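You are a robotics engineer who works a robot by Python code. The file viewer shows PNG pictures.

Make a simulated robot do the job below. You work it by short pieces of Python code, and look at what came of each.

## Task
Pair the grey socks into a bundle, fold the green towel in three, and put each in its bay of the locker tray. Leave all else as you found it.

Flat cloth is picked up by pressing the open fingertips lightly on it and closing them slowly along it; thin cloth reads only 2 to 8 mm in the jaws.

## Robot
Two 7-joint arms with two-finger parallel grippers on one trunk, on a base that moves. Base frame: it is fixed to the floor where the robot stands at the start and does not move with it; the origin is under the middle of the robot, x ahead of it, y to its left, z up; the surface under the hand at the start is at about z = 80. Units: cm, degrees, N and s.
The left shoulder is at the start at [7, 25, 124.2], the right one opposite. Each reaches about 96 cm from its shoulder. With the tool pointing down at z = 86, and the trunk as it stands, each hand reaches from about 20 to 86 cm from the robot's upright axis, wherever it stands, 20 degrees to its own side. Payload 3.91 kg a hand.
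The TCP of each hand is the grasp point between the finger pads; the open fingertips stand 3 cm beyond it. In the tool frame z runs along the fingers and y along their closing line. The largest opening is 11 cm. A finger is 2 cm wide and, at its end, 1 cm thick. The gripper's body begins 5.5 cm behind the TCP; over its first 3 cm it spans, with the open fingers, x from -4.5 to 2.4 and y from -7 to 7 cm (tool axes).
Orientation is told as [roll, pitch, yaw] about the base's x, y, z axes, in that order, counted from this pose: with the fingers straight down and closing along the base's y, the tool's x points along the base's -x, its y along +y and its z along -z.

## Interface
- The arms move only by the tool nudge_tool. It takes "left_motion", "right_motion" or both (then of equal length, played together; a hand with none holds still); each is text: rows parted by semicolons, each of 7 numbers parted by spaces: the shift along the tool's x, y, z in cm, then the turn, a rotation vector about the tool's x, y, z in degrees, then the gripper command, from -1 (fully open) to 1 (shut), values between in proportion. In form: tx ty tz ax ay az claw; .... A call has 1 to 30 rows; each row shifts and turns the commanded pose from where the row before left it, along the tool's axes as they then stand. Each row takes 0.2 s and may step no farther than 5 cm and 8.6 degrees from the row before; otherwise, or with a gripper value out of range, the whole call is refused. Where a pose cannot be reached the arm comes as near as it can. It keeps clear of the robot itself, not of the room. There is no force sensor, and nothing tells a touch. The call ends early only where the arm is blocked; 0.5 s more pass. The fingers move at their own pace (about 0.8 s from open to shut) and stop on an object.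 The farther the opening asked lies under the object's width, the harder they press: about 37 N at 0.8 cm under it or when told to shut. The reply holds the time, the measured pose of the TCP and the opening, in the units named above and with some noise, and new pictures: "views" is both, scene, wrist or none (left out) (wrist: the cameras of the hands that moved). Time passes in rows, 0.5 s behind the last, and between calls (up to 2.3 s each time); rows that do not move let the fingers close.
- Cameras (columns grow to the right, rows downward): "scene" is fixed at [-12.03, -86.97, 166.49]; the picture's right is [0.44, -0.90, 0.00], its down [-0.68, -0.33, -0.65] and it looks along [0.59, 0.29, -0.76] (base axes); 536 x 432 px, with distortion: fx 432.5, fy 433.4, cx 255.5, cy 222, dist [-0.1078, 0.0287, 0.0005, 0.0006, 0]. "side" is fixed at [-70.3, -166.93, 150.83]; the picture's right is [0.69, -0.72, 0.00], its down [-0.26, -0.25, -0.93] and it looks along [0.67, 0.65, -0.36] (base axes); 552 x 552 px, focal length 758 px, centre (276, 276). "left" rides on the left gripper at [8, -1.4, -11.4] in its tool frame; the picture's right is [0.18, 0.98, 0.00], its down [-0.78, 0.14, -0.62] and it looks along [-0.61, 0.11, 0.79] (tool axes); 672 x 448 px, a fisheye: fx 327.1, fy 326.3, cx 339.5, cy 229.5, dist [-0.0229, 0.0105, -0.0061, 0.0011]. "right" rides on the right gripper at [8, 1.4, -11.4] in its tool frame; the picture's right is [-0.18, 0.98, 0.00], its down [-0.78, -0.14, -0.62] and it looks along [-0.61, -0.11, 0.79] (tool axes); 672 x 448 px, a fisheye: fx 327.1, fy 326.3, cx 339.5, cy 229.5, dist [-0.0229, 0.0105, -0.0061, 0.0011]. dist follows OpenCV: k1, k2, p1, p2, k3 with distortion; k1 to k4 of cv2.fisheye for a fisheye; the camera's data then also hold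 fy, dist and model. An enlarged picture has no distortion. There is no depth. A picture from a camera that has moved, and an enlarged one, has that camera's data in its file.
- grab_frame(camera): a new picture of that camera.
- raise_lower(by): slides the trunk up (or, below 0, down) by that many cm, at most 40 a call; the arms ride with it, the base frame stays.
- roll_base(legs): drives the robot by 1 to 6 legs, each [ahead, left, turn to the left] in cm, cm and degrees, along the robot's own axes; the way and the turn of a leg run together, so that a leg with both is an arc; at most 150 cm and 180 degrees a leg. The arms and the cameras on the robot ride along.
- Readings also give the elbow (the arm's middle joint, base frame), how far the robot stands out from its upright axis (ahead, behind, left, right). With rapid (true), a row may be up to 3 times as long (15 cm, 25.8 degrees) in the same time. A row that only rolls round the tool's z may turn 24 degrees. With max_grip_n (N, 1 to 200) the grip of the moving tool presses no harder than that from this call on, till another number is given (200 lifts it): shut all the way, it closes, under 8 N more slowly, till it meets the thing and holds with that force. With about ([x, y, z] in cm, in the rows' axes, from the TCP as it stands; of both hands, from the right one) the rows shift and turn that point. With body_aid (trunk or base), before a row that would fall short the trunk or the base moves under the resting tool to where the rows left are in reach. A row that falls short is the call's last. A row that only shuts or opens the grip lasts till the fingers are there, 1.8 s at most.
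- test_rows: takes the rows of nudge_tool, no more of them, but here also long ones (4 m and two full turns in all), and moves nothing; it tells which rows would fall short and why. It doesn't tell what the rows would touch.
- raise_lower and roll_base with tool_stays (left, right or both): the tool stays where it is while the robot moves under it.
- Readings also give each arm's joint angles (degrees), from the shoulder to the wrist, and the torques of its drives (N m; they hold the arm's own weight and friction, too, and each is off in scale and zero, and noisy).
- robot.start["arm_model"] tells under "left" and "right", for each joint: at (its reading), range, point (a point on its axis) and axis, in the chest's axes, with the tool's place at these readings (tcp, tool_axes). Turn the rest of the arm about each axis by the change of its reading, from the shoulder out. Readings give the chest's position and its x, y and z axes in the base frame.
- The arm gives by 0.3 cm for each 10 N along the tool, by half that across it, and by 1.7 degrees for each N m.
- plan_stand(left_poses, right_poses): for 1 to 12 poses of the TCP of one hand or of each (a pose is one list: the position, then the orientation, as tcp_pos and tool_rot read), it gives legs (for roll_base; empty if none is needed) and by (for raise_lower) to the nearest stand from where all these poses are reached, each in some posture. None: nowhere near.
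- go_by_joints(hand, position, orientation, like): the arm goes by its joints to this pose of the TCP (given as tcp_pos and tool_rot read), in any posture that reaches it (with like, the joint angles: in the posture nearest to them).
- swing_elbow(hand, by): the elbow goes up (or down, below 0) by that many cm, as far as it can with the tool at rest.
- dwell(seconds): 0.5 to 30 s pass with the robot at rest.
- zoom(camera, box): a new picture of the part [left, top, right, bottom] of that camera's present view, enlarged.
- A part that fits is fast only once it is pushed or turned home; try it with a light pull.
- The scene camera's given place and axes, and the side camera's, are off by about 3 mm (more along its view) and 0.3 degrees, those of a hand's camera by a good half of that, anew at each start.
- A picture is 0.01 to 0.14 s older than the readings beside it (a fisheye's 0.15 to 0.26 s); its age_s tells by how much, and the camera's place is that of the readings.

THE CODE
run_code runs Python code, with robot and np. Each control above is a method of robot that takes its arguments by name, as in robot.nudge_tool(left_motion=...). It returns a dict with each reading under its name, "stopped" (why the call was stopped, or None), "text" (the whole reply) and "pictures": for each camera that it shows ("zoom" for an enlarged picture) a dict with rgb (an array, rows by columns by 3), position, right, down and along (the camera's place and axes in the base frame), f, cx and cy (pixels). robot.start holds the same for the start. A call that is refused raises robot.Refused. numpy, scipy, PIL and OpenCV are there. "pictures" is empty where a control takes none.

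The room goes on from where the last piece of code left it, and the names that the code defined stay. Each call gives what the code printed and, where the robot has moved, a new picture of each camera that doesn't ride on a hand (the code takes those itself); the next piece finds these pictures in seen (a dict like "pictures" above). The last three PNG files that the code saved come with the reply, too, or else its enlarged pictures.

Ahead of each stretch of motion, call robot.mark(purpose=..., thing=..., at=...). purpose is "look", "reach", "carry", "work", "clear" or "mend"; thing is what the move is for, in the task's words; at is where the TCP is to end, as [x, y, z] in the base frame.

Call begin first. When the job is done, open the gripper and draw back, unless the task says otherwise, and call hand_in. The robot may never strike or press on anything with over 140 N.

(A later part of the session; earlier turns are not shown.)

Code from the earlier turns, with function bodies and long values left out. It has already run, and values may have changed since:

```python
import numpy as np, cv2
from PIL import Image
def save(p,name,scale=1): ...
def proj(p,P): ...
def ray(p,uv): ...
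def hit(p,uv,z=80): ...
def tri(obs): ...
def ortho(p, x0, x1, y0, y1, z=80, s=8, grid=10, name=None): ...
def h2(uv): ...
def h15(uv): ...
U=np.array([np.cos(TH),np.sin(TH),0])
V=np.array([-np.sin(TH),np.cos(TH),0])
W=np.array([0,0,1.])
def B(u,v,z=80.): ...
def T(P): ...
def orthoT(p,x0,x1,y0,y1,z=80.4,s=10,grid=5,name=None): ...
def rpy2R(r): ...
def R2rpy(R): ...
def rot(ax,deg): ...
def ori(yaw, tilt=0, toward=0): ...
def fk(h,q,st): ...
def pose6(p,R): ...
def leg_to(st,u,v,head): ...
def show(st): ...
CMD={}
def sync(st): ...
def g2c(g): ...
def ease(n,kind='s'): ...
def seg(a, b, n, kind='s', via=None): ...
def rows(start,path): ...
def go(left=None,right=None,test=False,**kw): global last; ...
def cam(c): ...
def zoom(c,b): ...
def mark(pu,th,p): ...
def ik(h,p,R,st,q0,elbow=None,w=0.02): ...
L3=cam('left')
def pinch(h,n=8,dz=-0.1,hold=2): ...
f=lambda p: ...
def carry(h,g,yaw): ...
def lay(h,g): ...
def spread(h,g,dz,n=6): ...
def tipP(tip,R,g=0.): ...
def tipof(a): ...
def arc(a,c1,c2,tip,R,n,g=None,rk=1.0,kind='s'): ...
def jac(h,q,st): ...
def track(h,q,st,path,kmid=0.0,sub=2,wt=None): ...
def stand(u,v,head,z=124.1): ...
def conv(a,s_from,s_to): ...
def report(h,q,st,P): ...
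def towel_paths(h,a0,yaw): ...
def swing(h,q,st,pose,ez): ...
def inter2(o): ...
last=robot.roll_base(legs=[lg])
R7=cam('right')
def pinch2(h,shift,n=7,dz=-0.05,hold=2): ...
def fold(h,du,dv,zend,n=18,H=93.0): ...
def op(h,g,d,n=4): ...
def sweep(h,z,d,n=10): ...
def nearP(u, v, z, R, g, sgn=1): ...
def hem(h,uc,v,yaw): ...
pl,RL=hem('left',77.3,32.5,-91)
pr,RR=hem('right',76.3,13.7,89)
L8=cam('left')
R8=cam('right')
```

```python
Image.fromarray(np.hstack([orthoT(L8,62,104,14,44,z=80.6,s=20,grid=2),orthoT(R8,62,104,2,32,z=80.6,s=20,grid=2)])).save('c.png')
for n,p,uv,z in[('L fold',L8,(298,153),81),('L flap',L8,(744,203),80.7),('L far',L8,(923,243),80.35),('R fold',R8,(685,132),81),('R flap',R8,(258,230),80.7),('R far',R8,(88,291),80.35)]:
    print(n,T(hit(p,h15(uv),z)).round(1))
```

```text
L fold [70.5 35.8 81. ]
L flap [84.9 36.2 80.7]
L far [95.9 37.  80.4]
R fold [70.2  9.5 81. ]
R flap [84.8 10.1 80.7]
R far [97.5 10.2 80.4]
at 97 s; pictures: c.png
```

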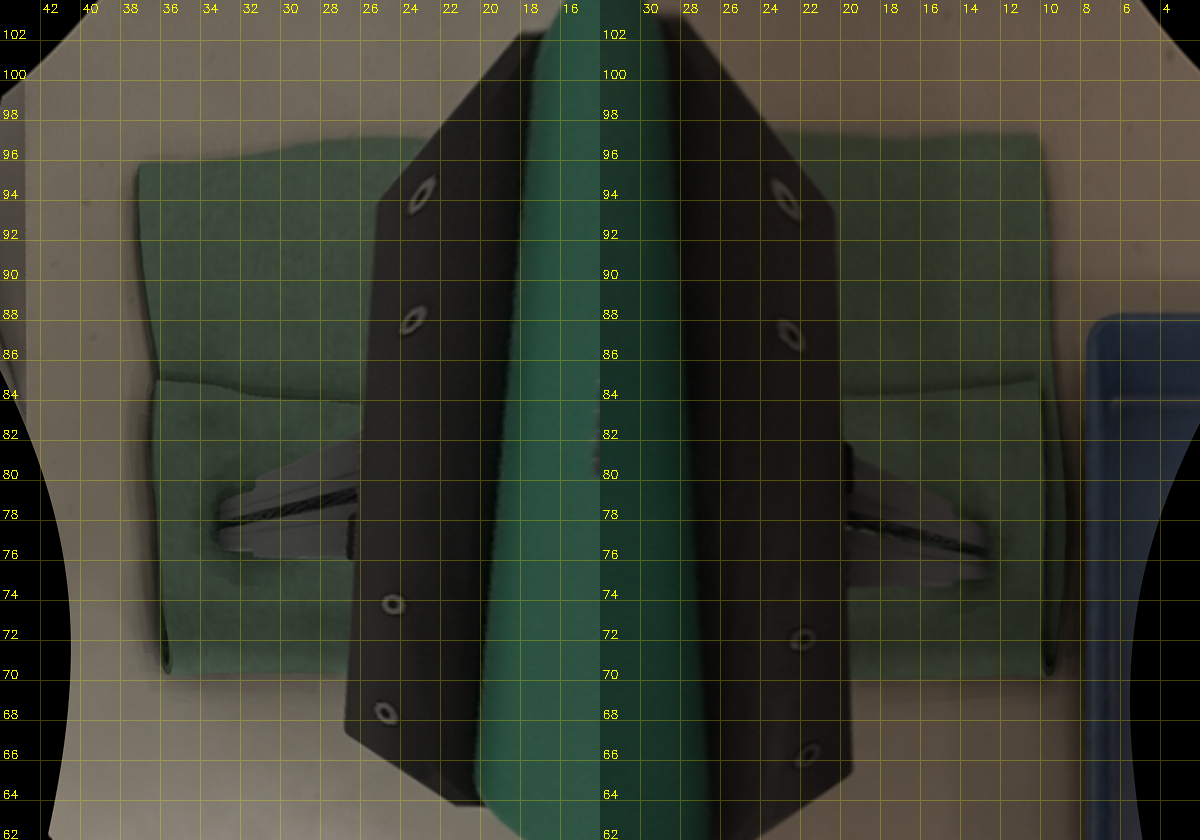

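```python
mark('mend','green towel',CMD['left'][0]-U*5.5)
def shift(h,d,n):
    a=CMD[h];return seg(a,(a[0]+d,a[1],a[2]),n)
go(shift('left',-U*5.2+V*0.3-W*0.05,7),shift('right',-U*5.6+V*0.3,7))
L8=cam('left');R8=cam('right');save(L8,'a.png',1.5);save(R8,'b.png',1.5)
Image.fromarray(np.hstack([orthoT(L8,58,100,14,44,z=80.6,s=20,grid=2),orthoT(R8,58,100,2,32,z=80.6,s=20,grid=2)])).save('c.png')
```

```text
t 99.2 stopped None base [ 31.4 -20.1] 21.9 chest z 124.0
  left T [72.2  32.61 83.71] rpy [3.1, -0.2, -116.9] gap 0.28 elbow [ 34.4  37.9 101. ] q [34.6, 45.9, -42.9, 96.5, 54.8, -91.2, -79.5] tq [15.62, 9.98, 7.46, 4.6, 0.19, -0.25, 0.15]
  right T [70.52 13.89 83.69] rpy [-3.1, 0.0, 62.9] gap 0.35 elbow [ 78.9 -21.9 107.7] q [65.8, -5.0, -93.9, 78.6, 63.6, -84.8, 19.0] tq [17.23, -3.08, 9.36, 2.39, -0.14, -0.24, 0.22]
  err left [ 0.26 -0.18  0.23] [-0.3  0.   0.1]
  err right [-0.02 -0.1   0.16] [-0.1 -0.1 -0.1]
at 99 s; pictures: scene, side, a.png, b.png, c.png
```

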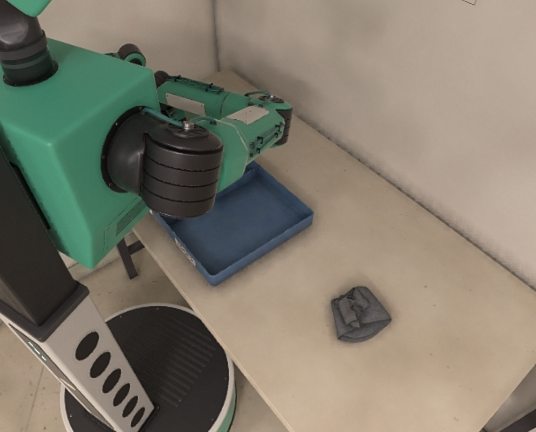

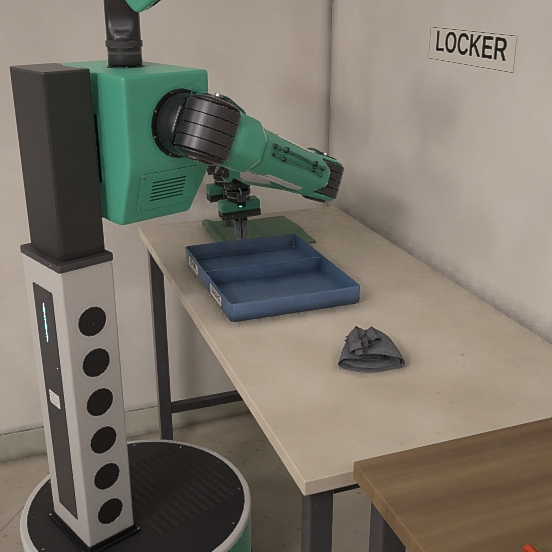

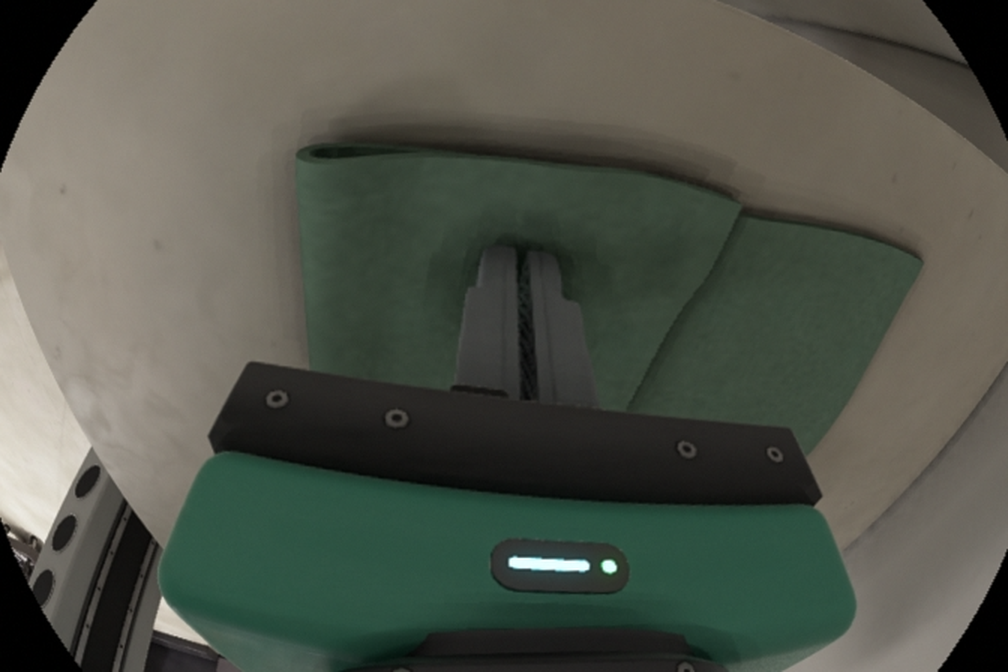

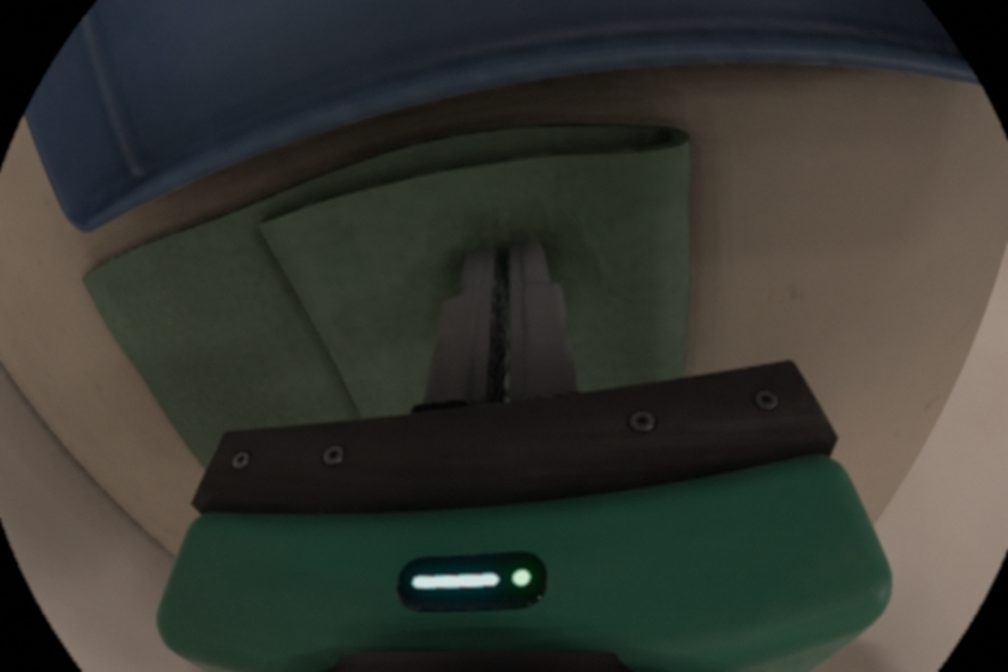

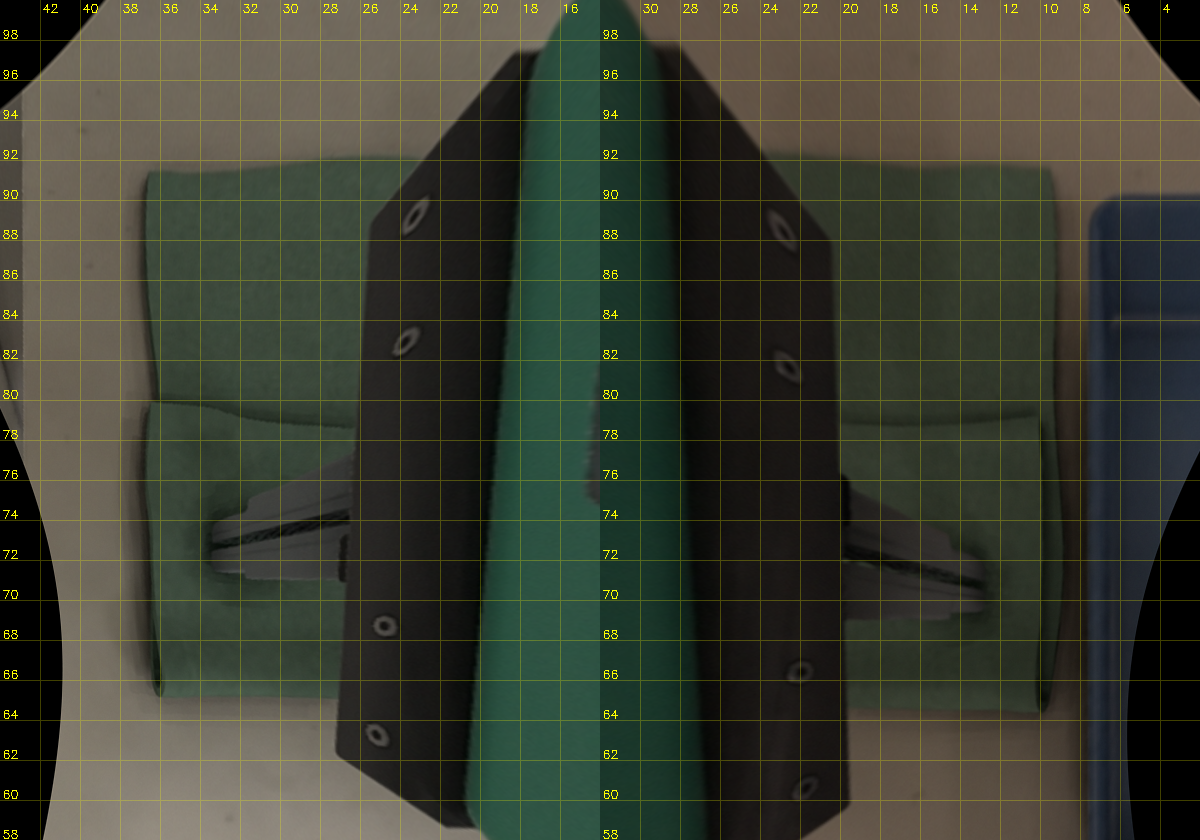

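```python
mark('mend','green towel',B(80,32.5,83.3))
def nudge_edge(h,up,v,yaw,g1,z):
    a=CMD[h];R=ori(yaw,2,180);s=nearP(up,v,z,R,0.3,-1);t=T(tipof(a))
    p=arc(a,B(t[0]+.3,v,83.6),B(up-.9,v,84),tipof(s),R,8)
    p+=[s]+[nearP(up,v,z,R,g,-1) for g in np.linspace(0.3,g1,7)[1:]]
    return p
go(nudge_edge('left',81.7,32.3,-90,2.8,80.25),nudge_edge('right',81.2,14.1,90,2.3,80.2))
L8=cam('left');R8=cam('right');save(L8,'a.png',1.5);save(R8,'b.png',1.5)
Image.fromarray(np.hstack([orthoT(L8,58,100,14,44,z=80.5,s=20,grid=2),orthoT(R8,58,100,2,32,z=80.5,s=20,grid=2)])).save('c.png')
```

```text
t 102.6 stopped None base [ 31.4 -20.1] 21.9 chest z 124.01
  left T [80.04 32.12 83.31] rpy [-1.8, -0.2, -116.1] gap 2.84 elbow [ 43.4  35.3 101.2] q [44.9, 34.7, -47.2, 79.5, 52.8, -95.8, -82.7] tq [20.09, 6.62, 7.22, 5.16, 0.15, -0.28, 0.22]
  right T [79.8  14.09 83.35] rpy [1.8, 0.4, 64.1] gap 2.3 elbow [ 79.7 -23.  108.5] q [67.0, -3.4, -89.8, 65.4, 70.0, -82.2, 2.0] tq [19.68, -1.2, 8.75, 2.1, -0.15, -0.31, 0.22]
  err left [ 0.14 -0.18 -0.  ] [-0.3 -0.1 -0.1]
  err right [ 0.14 -0.01  0.09] [-0.4 -0.   0.1]
at 103 s; pictures: scene, side, a.png, b.png, c.png
```

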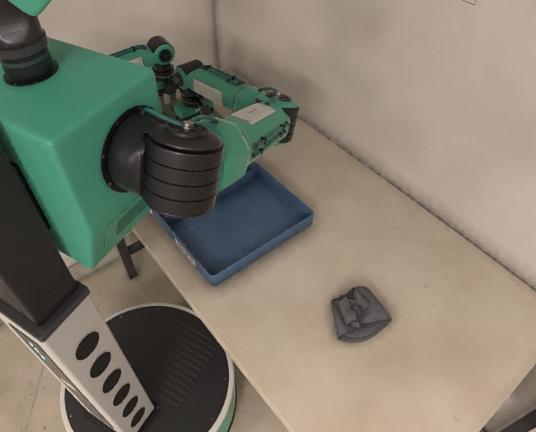

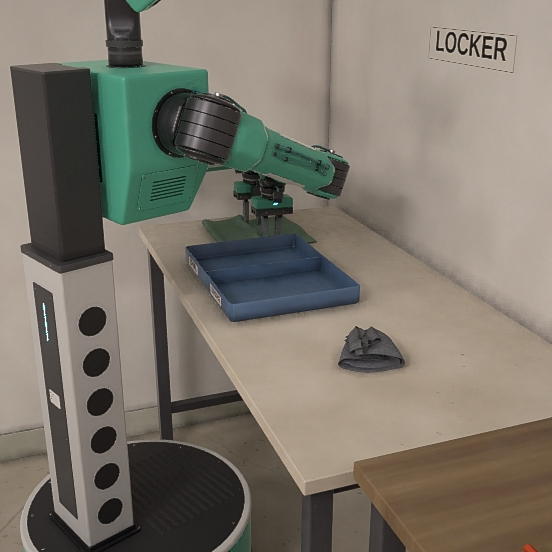

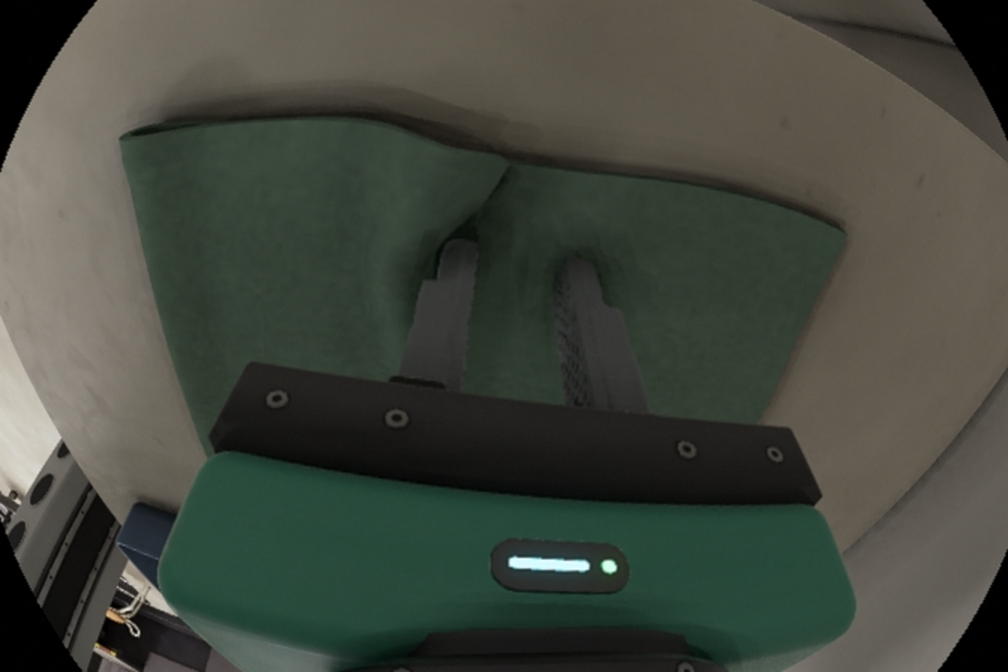

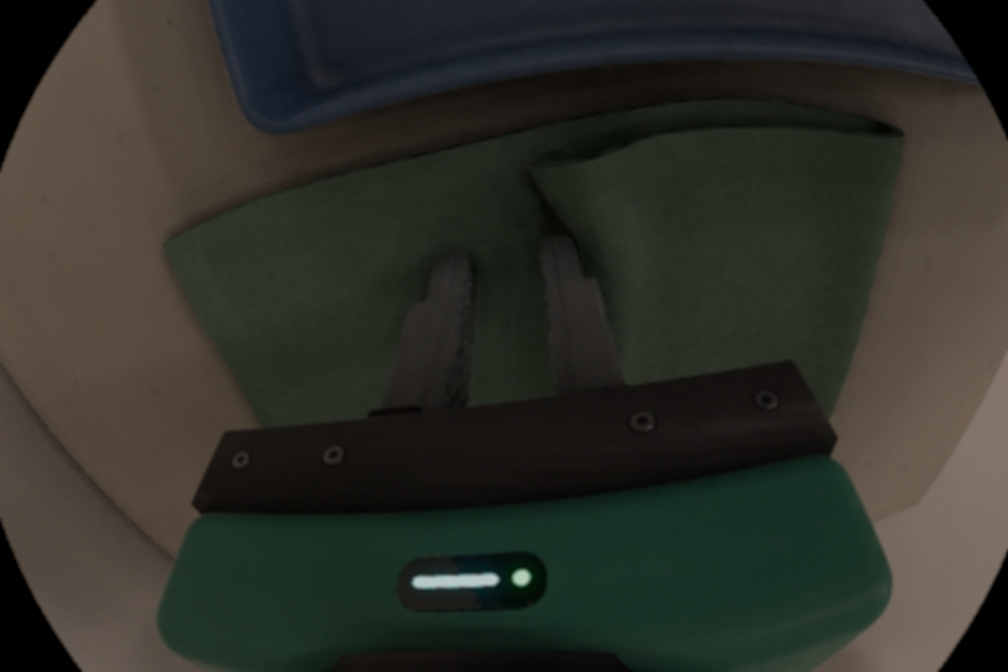

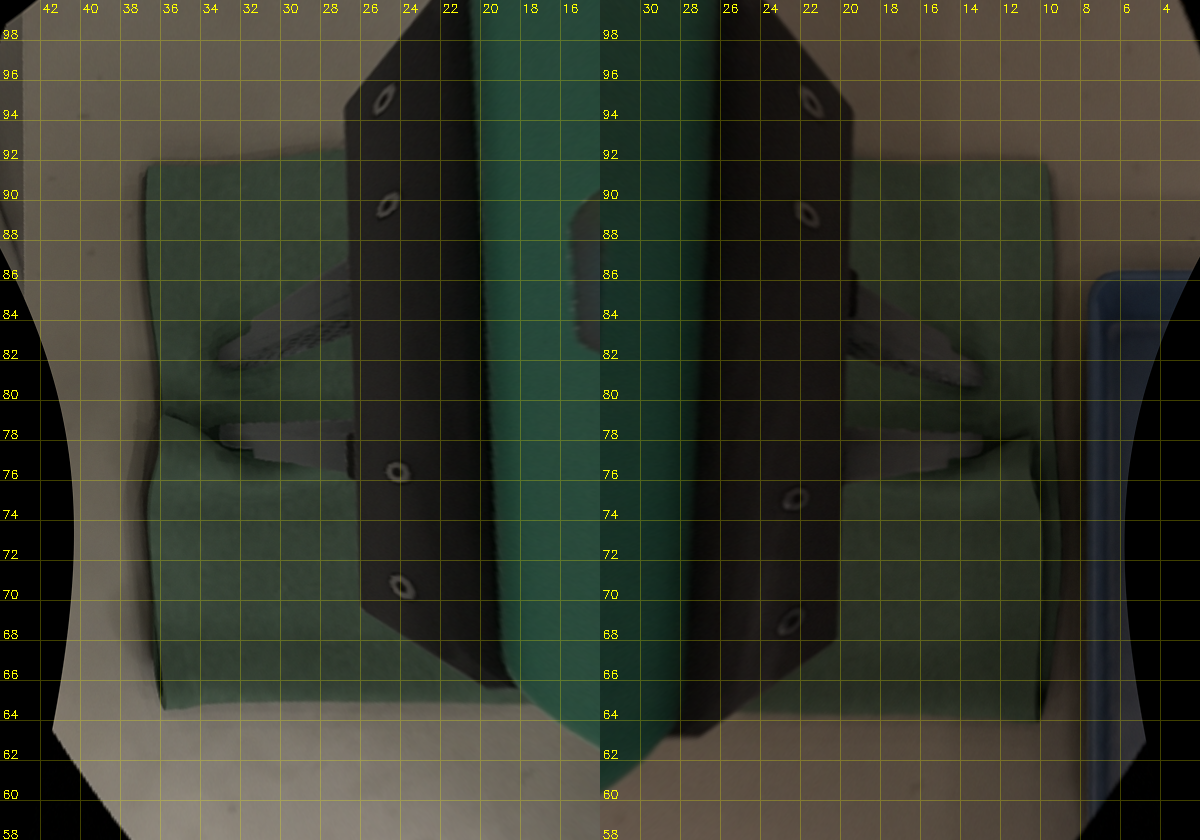

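```python
mark('reach','green towel',B(90.1,32.3,83.2))
def tofar(h,u,v,yaw,z):
    a=CMD[h];t=T(tipof(a));up=(a[0]+W*0.5,a[1],a[2])
    return [up]+arc(up,B(t[0]+2,v,82.2),B(u,v,84),B(u,v,z),ori(yaw),9,g=2.8)
pl=tofar('left',90.0,32.4,-90,80.25);pr=tofar('right',90.1,14.0,90,80.18)
go(pl,pr,test=True)
go(pl,pr)
L8=cam('left');R8=cam('right');save(L8,'a.png',1.5);save(R8,'b.png',1.5)
Image.fromarray(np.hstack([orthoT(L8,58,100,14,44,z=80.5,s=20,grid=2),orthoT(R8,58,100,2,32,z=80.5,s=20,grid=2)])).save('c.png')
```

```text
every row is in reach
t 105.1 stopped None base [ 31.4 -20.1] 21.9 chest z 124.03
  left T [90.13 32.4  83.34] rpy [-0.2, -0.4, -116.3] gap 2.84 elbow [ 52.9  30.4 103.8] q [55.3, 21.9, -49.4, 55.2, 50.0, -90.3, -90.8] tq [24.19, 2.22, 5.21, 5.63, 0.22, -0.2, 0.11]
  right T [90.02 13.89 83.33] rpy [0.1, 0.1, 64.0] gap 2.74 elbow [ 79.2 -20.8 110.2] q [69.4, -5.8, -88.1, 47.2, 71.9, -79.1, -13.7] tq [21.86, -1.23, 7.47, 1.12, -0.38, 0.06, 0.22]
  err left [ 0.13 -0.    0.09] [-0.3  0.4 -0.3]
  err right [-0.08 -0.11  0.15] [-0.   0.1 -0. ]
at 105 s; pictures: scene, side, a.png, b.png, c.png
```

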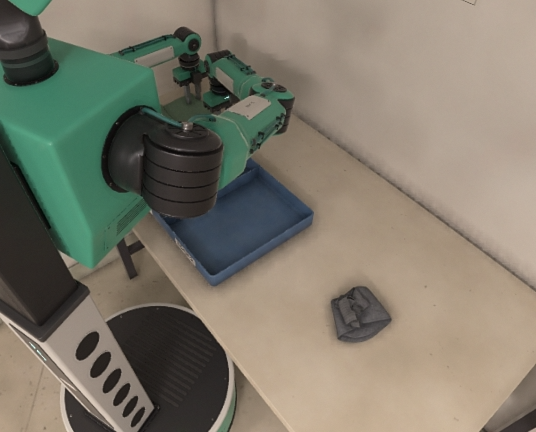

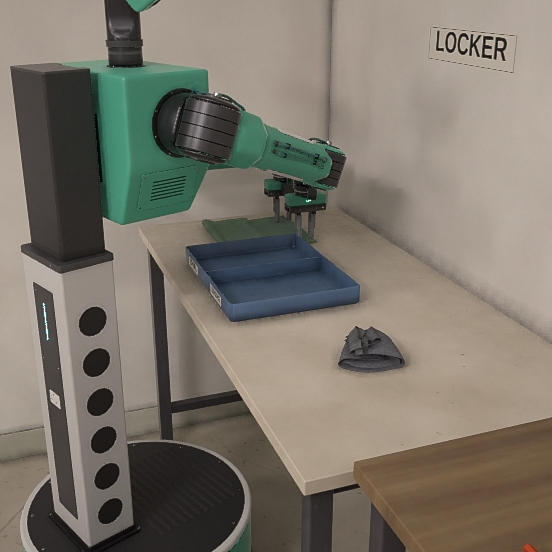

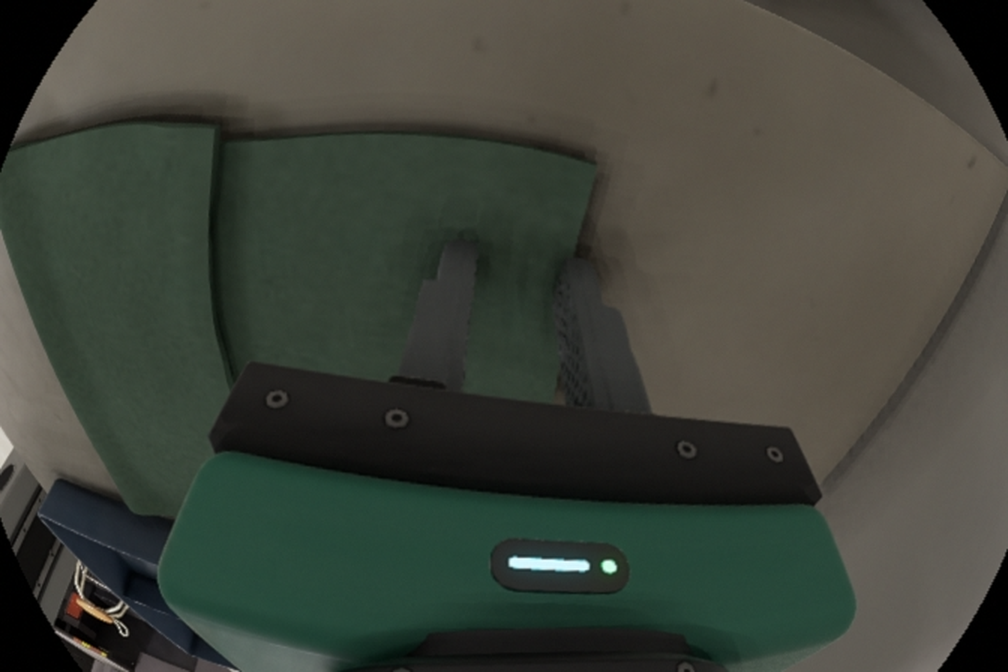

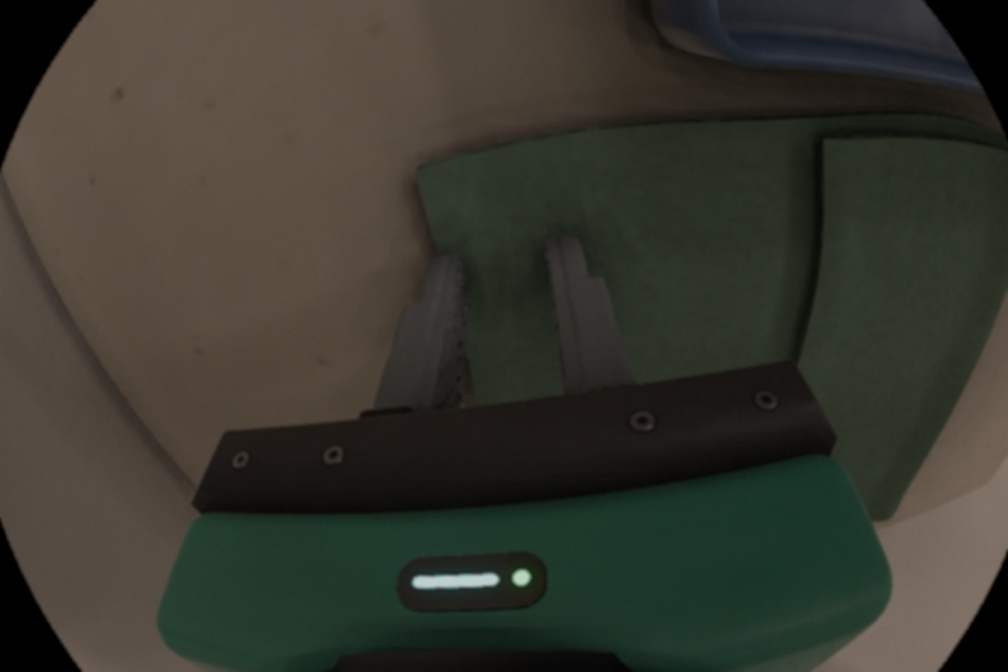

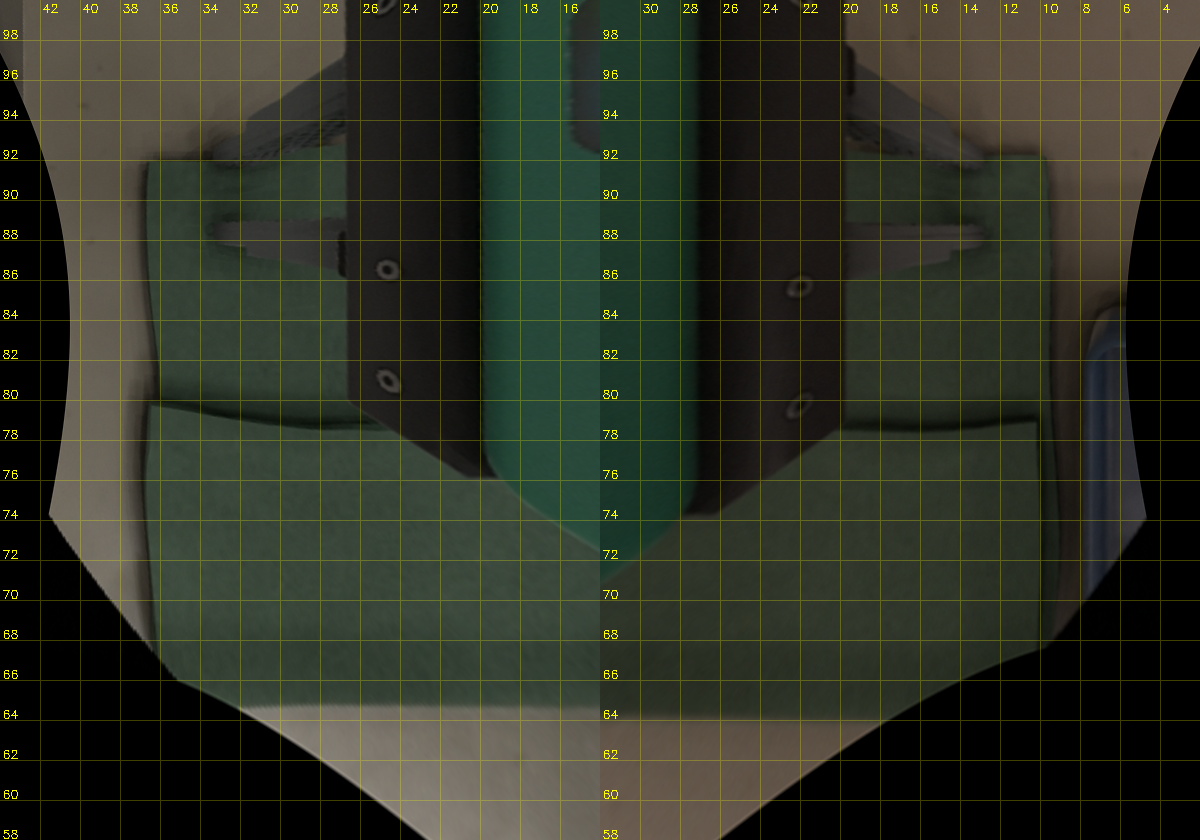

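```python
go(pinch2('left',-U*0.8),pinch2('right',-U*0.8))
if min(last['left_finger_gap'],last['right_finger_gap'])>0.22:
    mark('work','green towel',B(70,32.4,85))
    pl=fold('left',-19.0,-0.2,82.0,H=92.2);pr=fold('right',-19.7,-0.1,82.0,H=92.2)
    go(pl,pr,test=True)
    print([x[1].round(0).tolist() for x in track('left',last['left_joint angles'],last,pl)][::3])
    go(pl,pr)
L8=cam('left');R8=cam('right');save(L8,'a.png',1.5);save(R8,'b.png',1.5)
save(zoom('side',[170,180,300,270]),'c.png',2)
```

```text
t 107.0 stopped None base [ 31.4 -20.1] 21.9 chest z 124.01
  left T [89.56 32.28 83.32] rpy [-0.2, -0.2, -116.1] gap 0.37 elbow [ 52.1  30.6 103.4] q [54.5, 23.0, -49.2, 57.6, 49.9, -90.8, -89.9] tq [23.66, 3.6, 5.51, 5.36, 0.14, -0.15, 0.27]
  right T [89.33 13.92 83.18] rpy [-0.1, 0.3, 64.1] gap 0.36 elbow [ 79.4 -21.3 110.2] q [69.2, -5.4, -88.3, 49.1, 71.4, -79.4, -12.1] tq [20.46, -0.8, 7.02, 1.67, -0.08, -0.39, 0.21]
  err left [ 0.36 -0.12  0.12] [-0.1  0.3 -0.1]
  err right [ 0.03 -0.08  0.05] [-0.3  0.   0.1]
every row is in reach
[[52.0, 31.0, 103.0], [50.0, 33.0, 104.0], [47.0, 36.0, 104.0], [42.0, 38.0, 103.0], [38.0, 39.0, 103.0], [35.0, 39.0, 102.0]]
t 111.0 stopped None base [ 31.4 -20.1] 21.9 chest z 124.08
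  left T [70.28 32.2  84.85] rpy [-0.2, 0.0, -116.1] gap 0.37 elbow [ 33.9  38.4 101.7] q [34.2, 46.9, -42.1, 99.3, 56.1, -95.9, -77.2] tq [17.45, 9.75, 8.58, 4.97, 0.13, 0.12, 0.19]
  right T [69.6  13.88 85.14] rpy [0.0, 0.3, 64.1] gap 0.36 elbow [ 79.  -21.8 107.9] q [66.2, -4.8, -92.4, 79.6, 66.5, -85.7, 17.7] tq [18.95, -2.62, 10.35, 2.59, -0.27, -0.16, 0.21]
  err left [ 0.08 -0.   -0.15] [ 0.1  0.2 -0.1]
  err right [ 0.   -0.02  0.14] [-0.3  0.1  0.1]
at 111 s; pictures: scene, side, a.png, b.png, c.png
```

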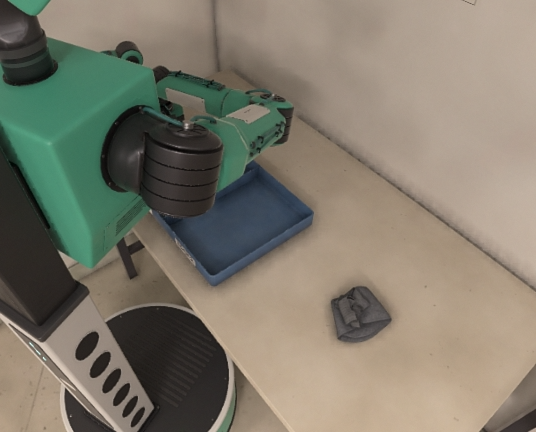

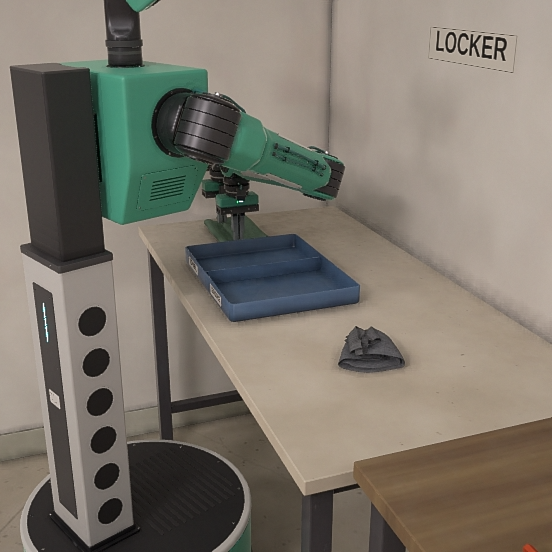

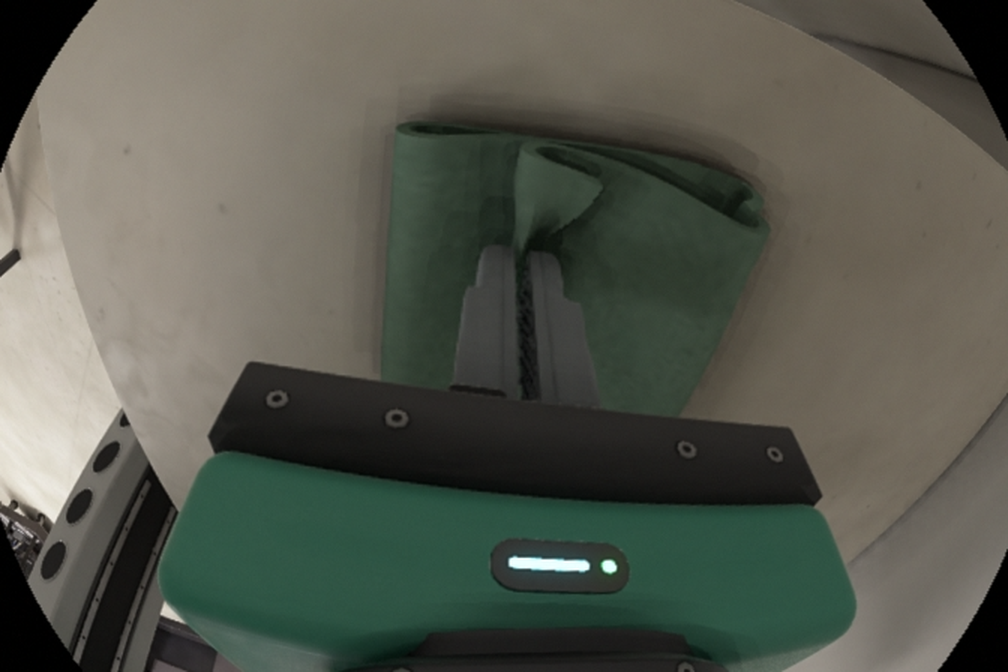

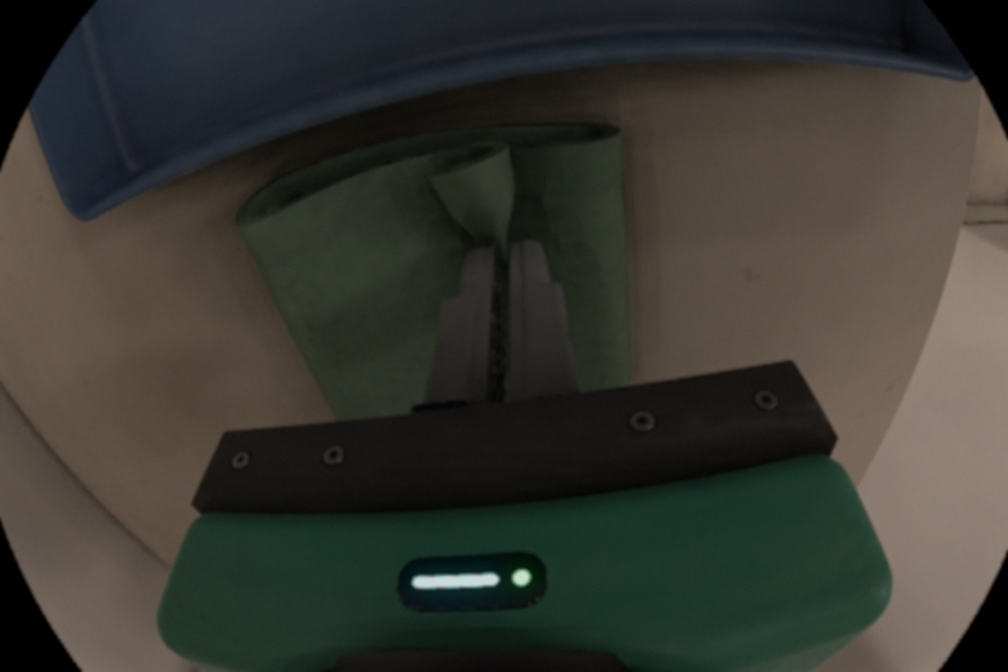

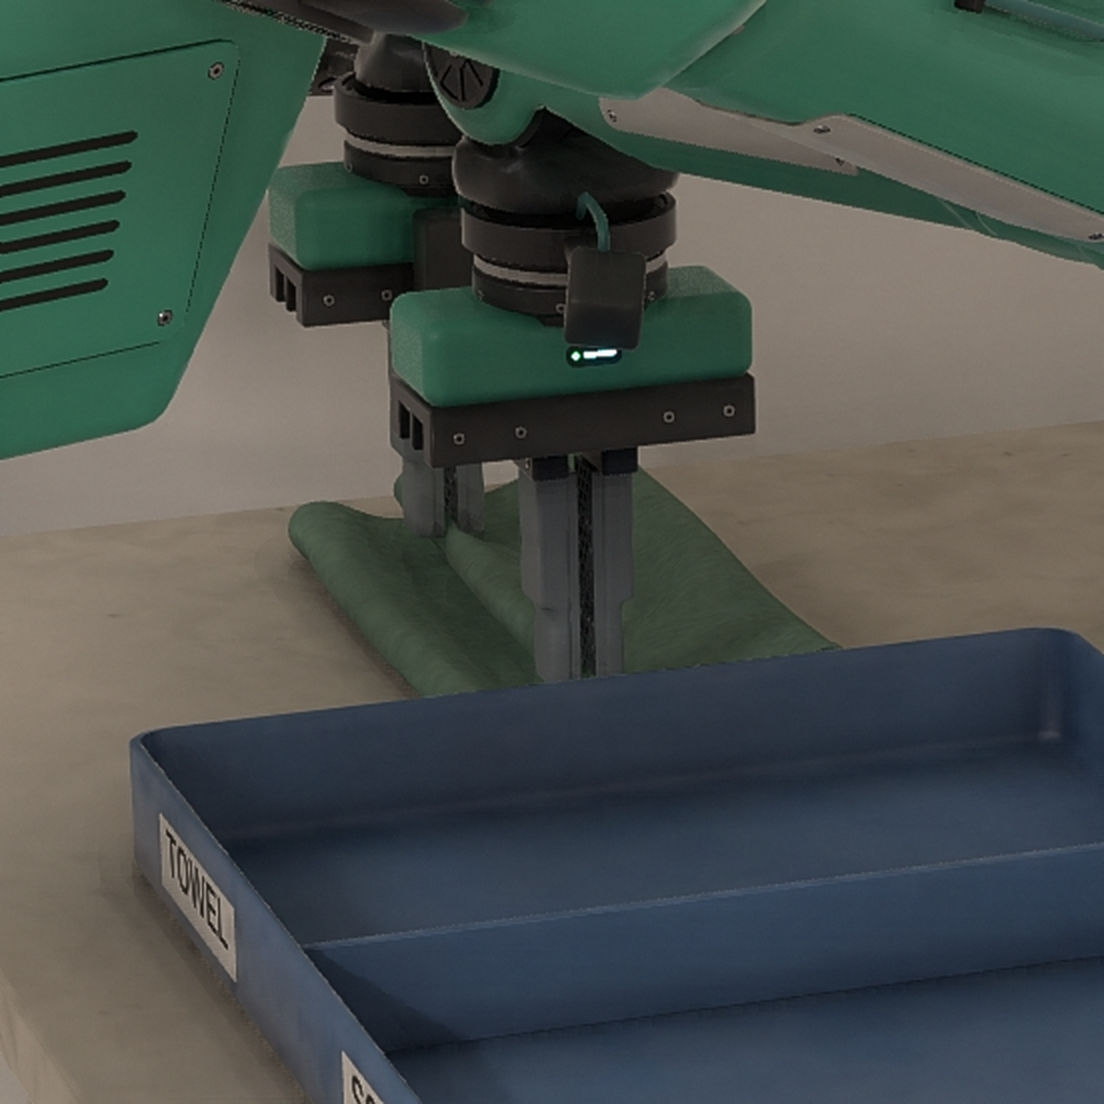

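```python
mark('work','green towel',B(65,32.2,88))
def flick(h,yaw,zl):
    a=CMD[h];t=T(tipof(a));R=ori(yaw,8,180);g=5.0
    o=(a[0]+W*0.3,a[1],g);p=seg(a,o,4,'l')
    s=nearP(t[0]+2.8,t[1],zl,R,g,-1);p+=seg(o,s,2,'l')
    for du,dz in[(-.7,0),(-1.4,0),(-2.0,.1),(-2.5,.45),(-2.9,.95),(-3.3,1.5),(-3.8,2.0),(-4.4,2.5),(-5.0,3.0),(-5.5,3.6)]:
        p.append(nearP(t[0]+2.8+du,t[1],zl+dz,R,g,-1))
    return p
go(flick('left',-90,81.5),flick('right',90,81.3))
L8=cam('left');R8=cam('right');save(L8,'a.png',1.5);save(R8,'b.png',1.5)
save(zoom('side',[170,180,300,270]),'c.png',2)
```

```text
t 115.7 stopped None base [ 31.4 -20.1] 21.9 chest z 124.04
  left T [65.06 32.06 88.61] rpy [-7.8, -0.2, -116.1] gap 5.02 elbow [ 31.7  40.7 104.8] q [36.3, 53.2, -44.5, 105.8, 63.9, -103.3, -73.0] tq [16.77, 10.06, 8.79, 3.65, 0.14, -0.26, 0.14]
  right T [64.35 13.95 88.33] rpy [8.0, 0.2, 64.1] gap 5.04 elbow [ 78.3 -21.6 107.6] q [65.6, -5.6, -89.0, 84.0, 72.7, -87.9, 21.0] tq [18.28, -2.76, 10.67, 2.45, -0.19, -0.11, 0.19]
  err left [ 0.12 -0.14  0.12] [-0.3 -0.1 -0.1]
  err right [0.   0.05 0.04] [-0.2  0.1  0.1]
at 116 s; pictures: scene, side, a.png, b.png, c.png
```

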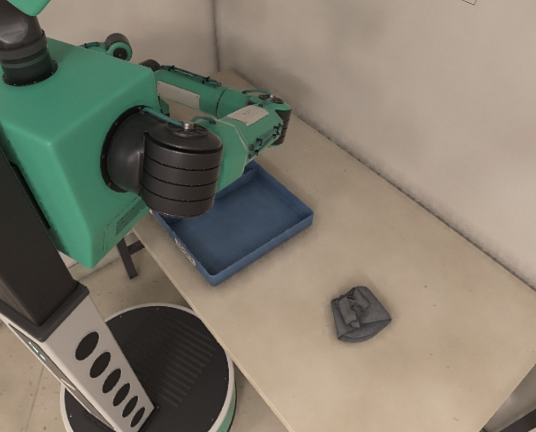

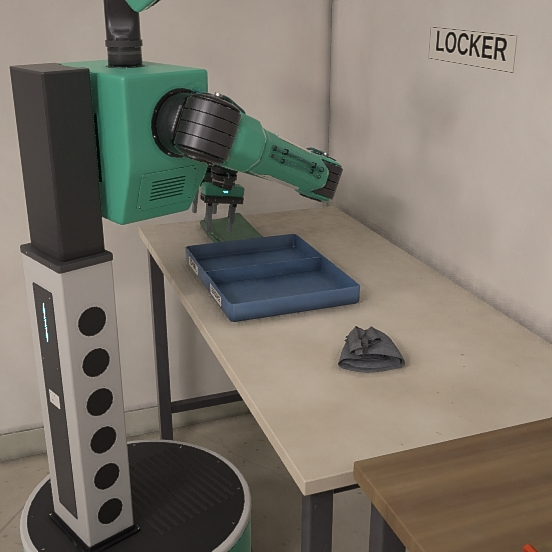

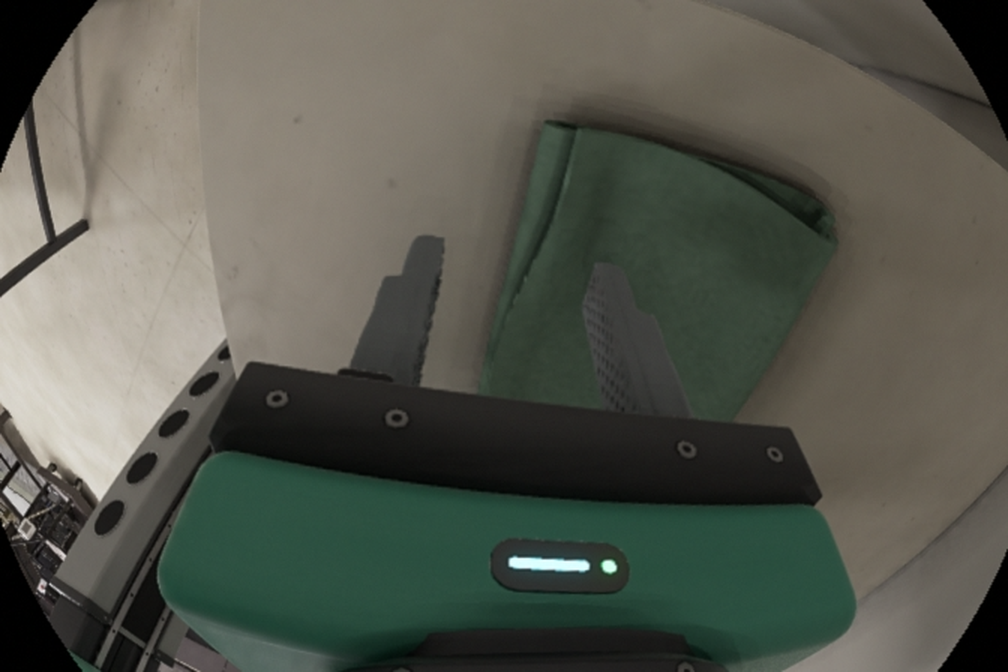

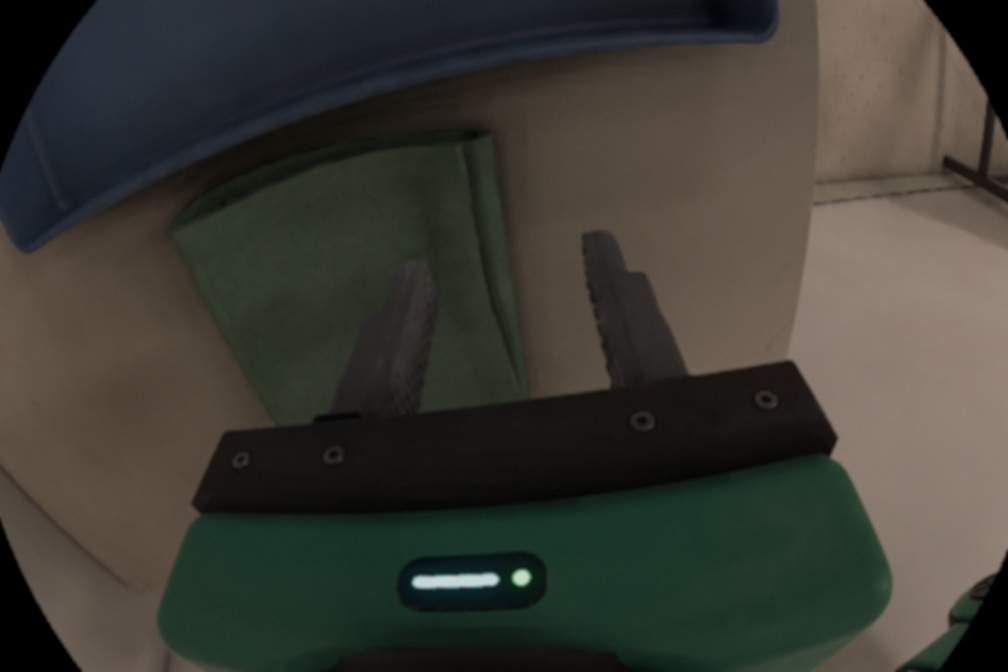

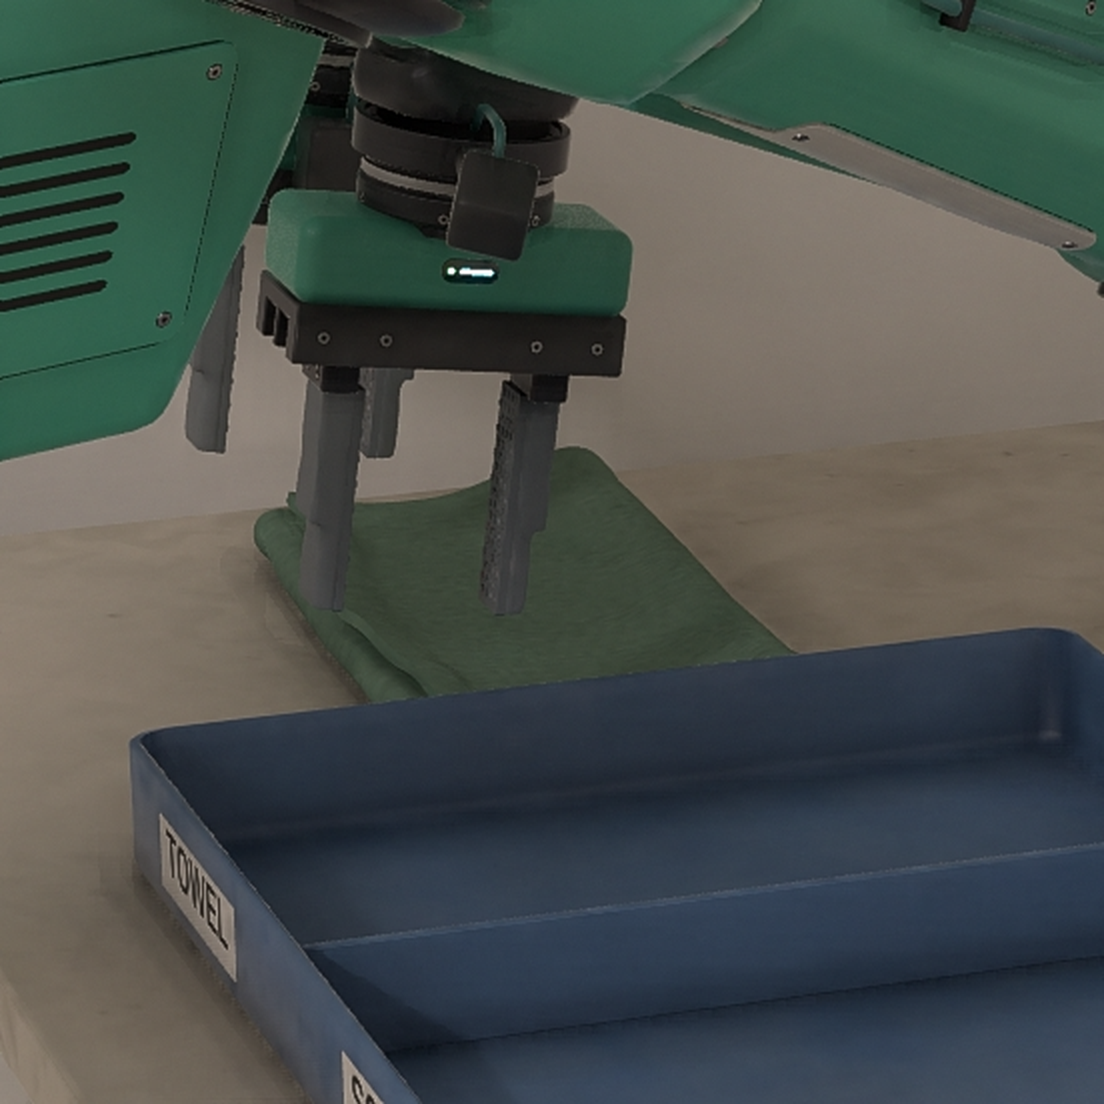

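```python
Image.fromarray(np.hstack([orthoT(L8,54,90,14,44,z=81.0,s=20,grid=2),orthoT(R8,54,90,2,32,z=81.0,s=20,grid=2)])).save('c.png')
Zb=zoom('scene',[130,130,330,300]);Zc=zoom('side',[175,215,375,335])
Image.fromarray(np.hstack([orthoT(Zb,48,90,-38,12,z=84.5,s=14,grid=2),orthoT(Zc,48,90,-38,12,z=84.5,s=14,grid=2)])).save('b.png')
Image.fromarray(np.hstack([orthoT(L3,48,90,-38,12,z=84.5,s=14,grid=2),orthoT(R7,48,90,-38,12,z=84.5,s=14,grid=2)])).save('a.png')
```

```text
at 116 s; pictures: c.png, b.png, a.png
```

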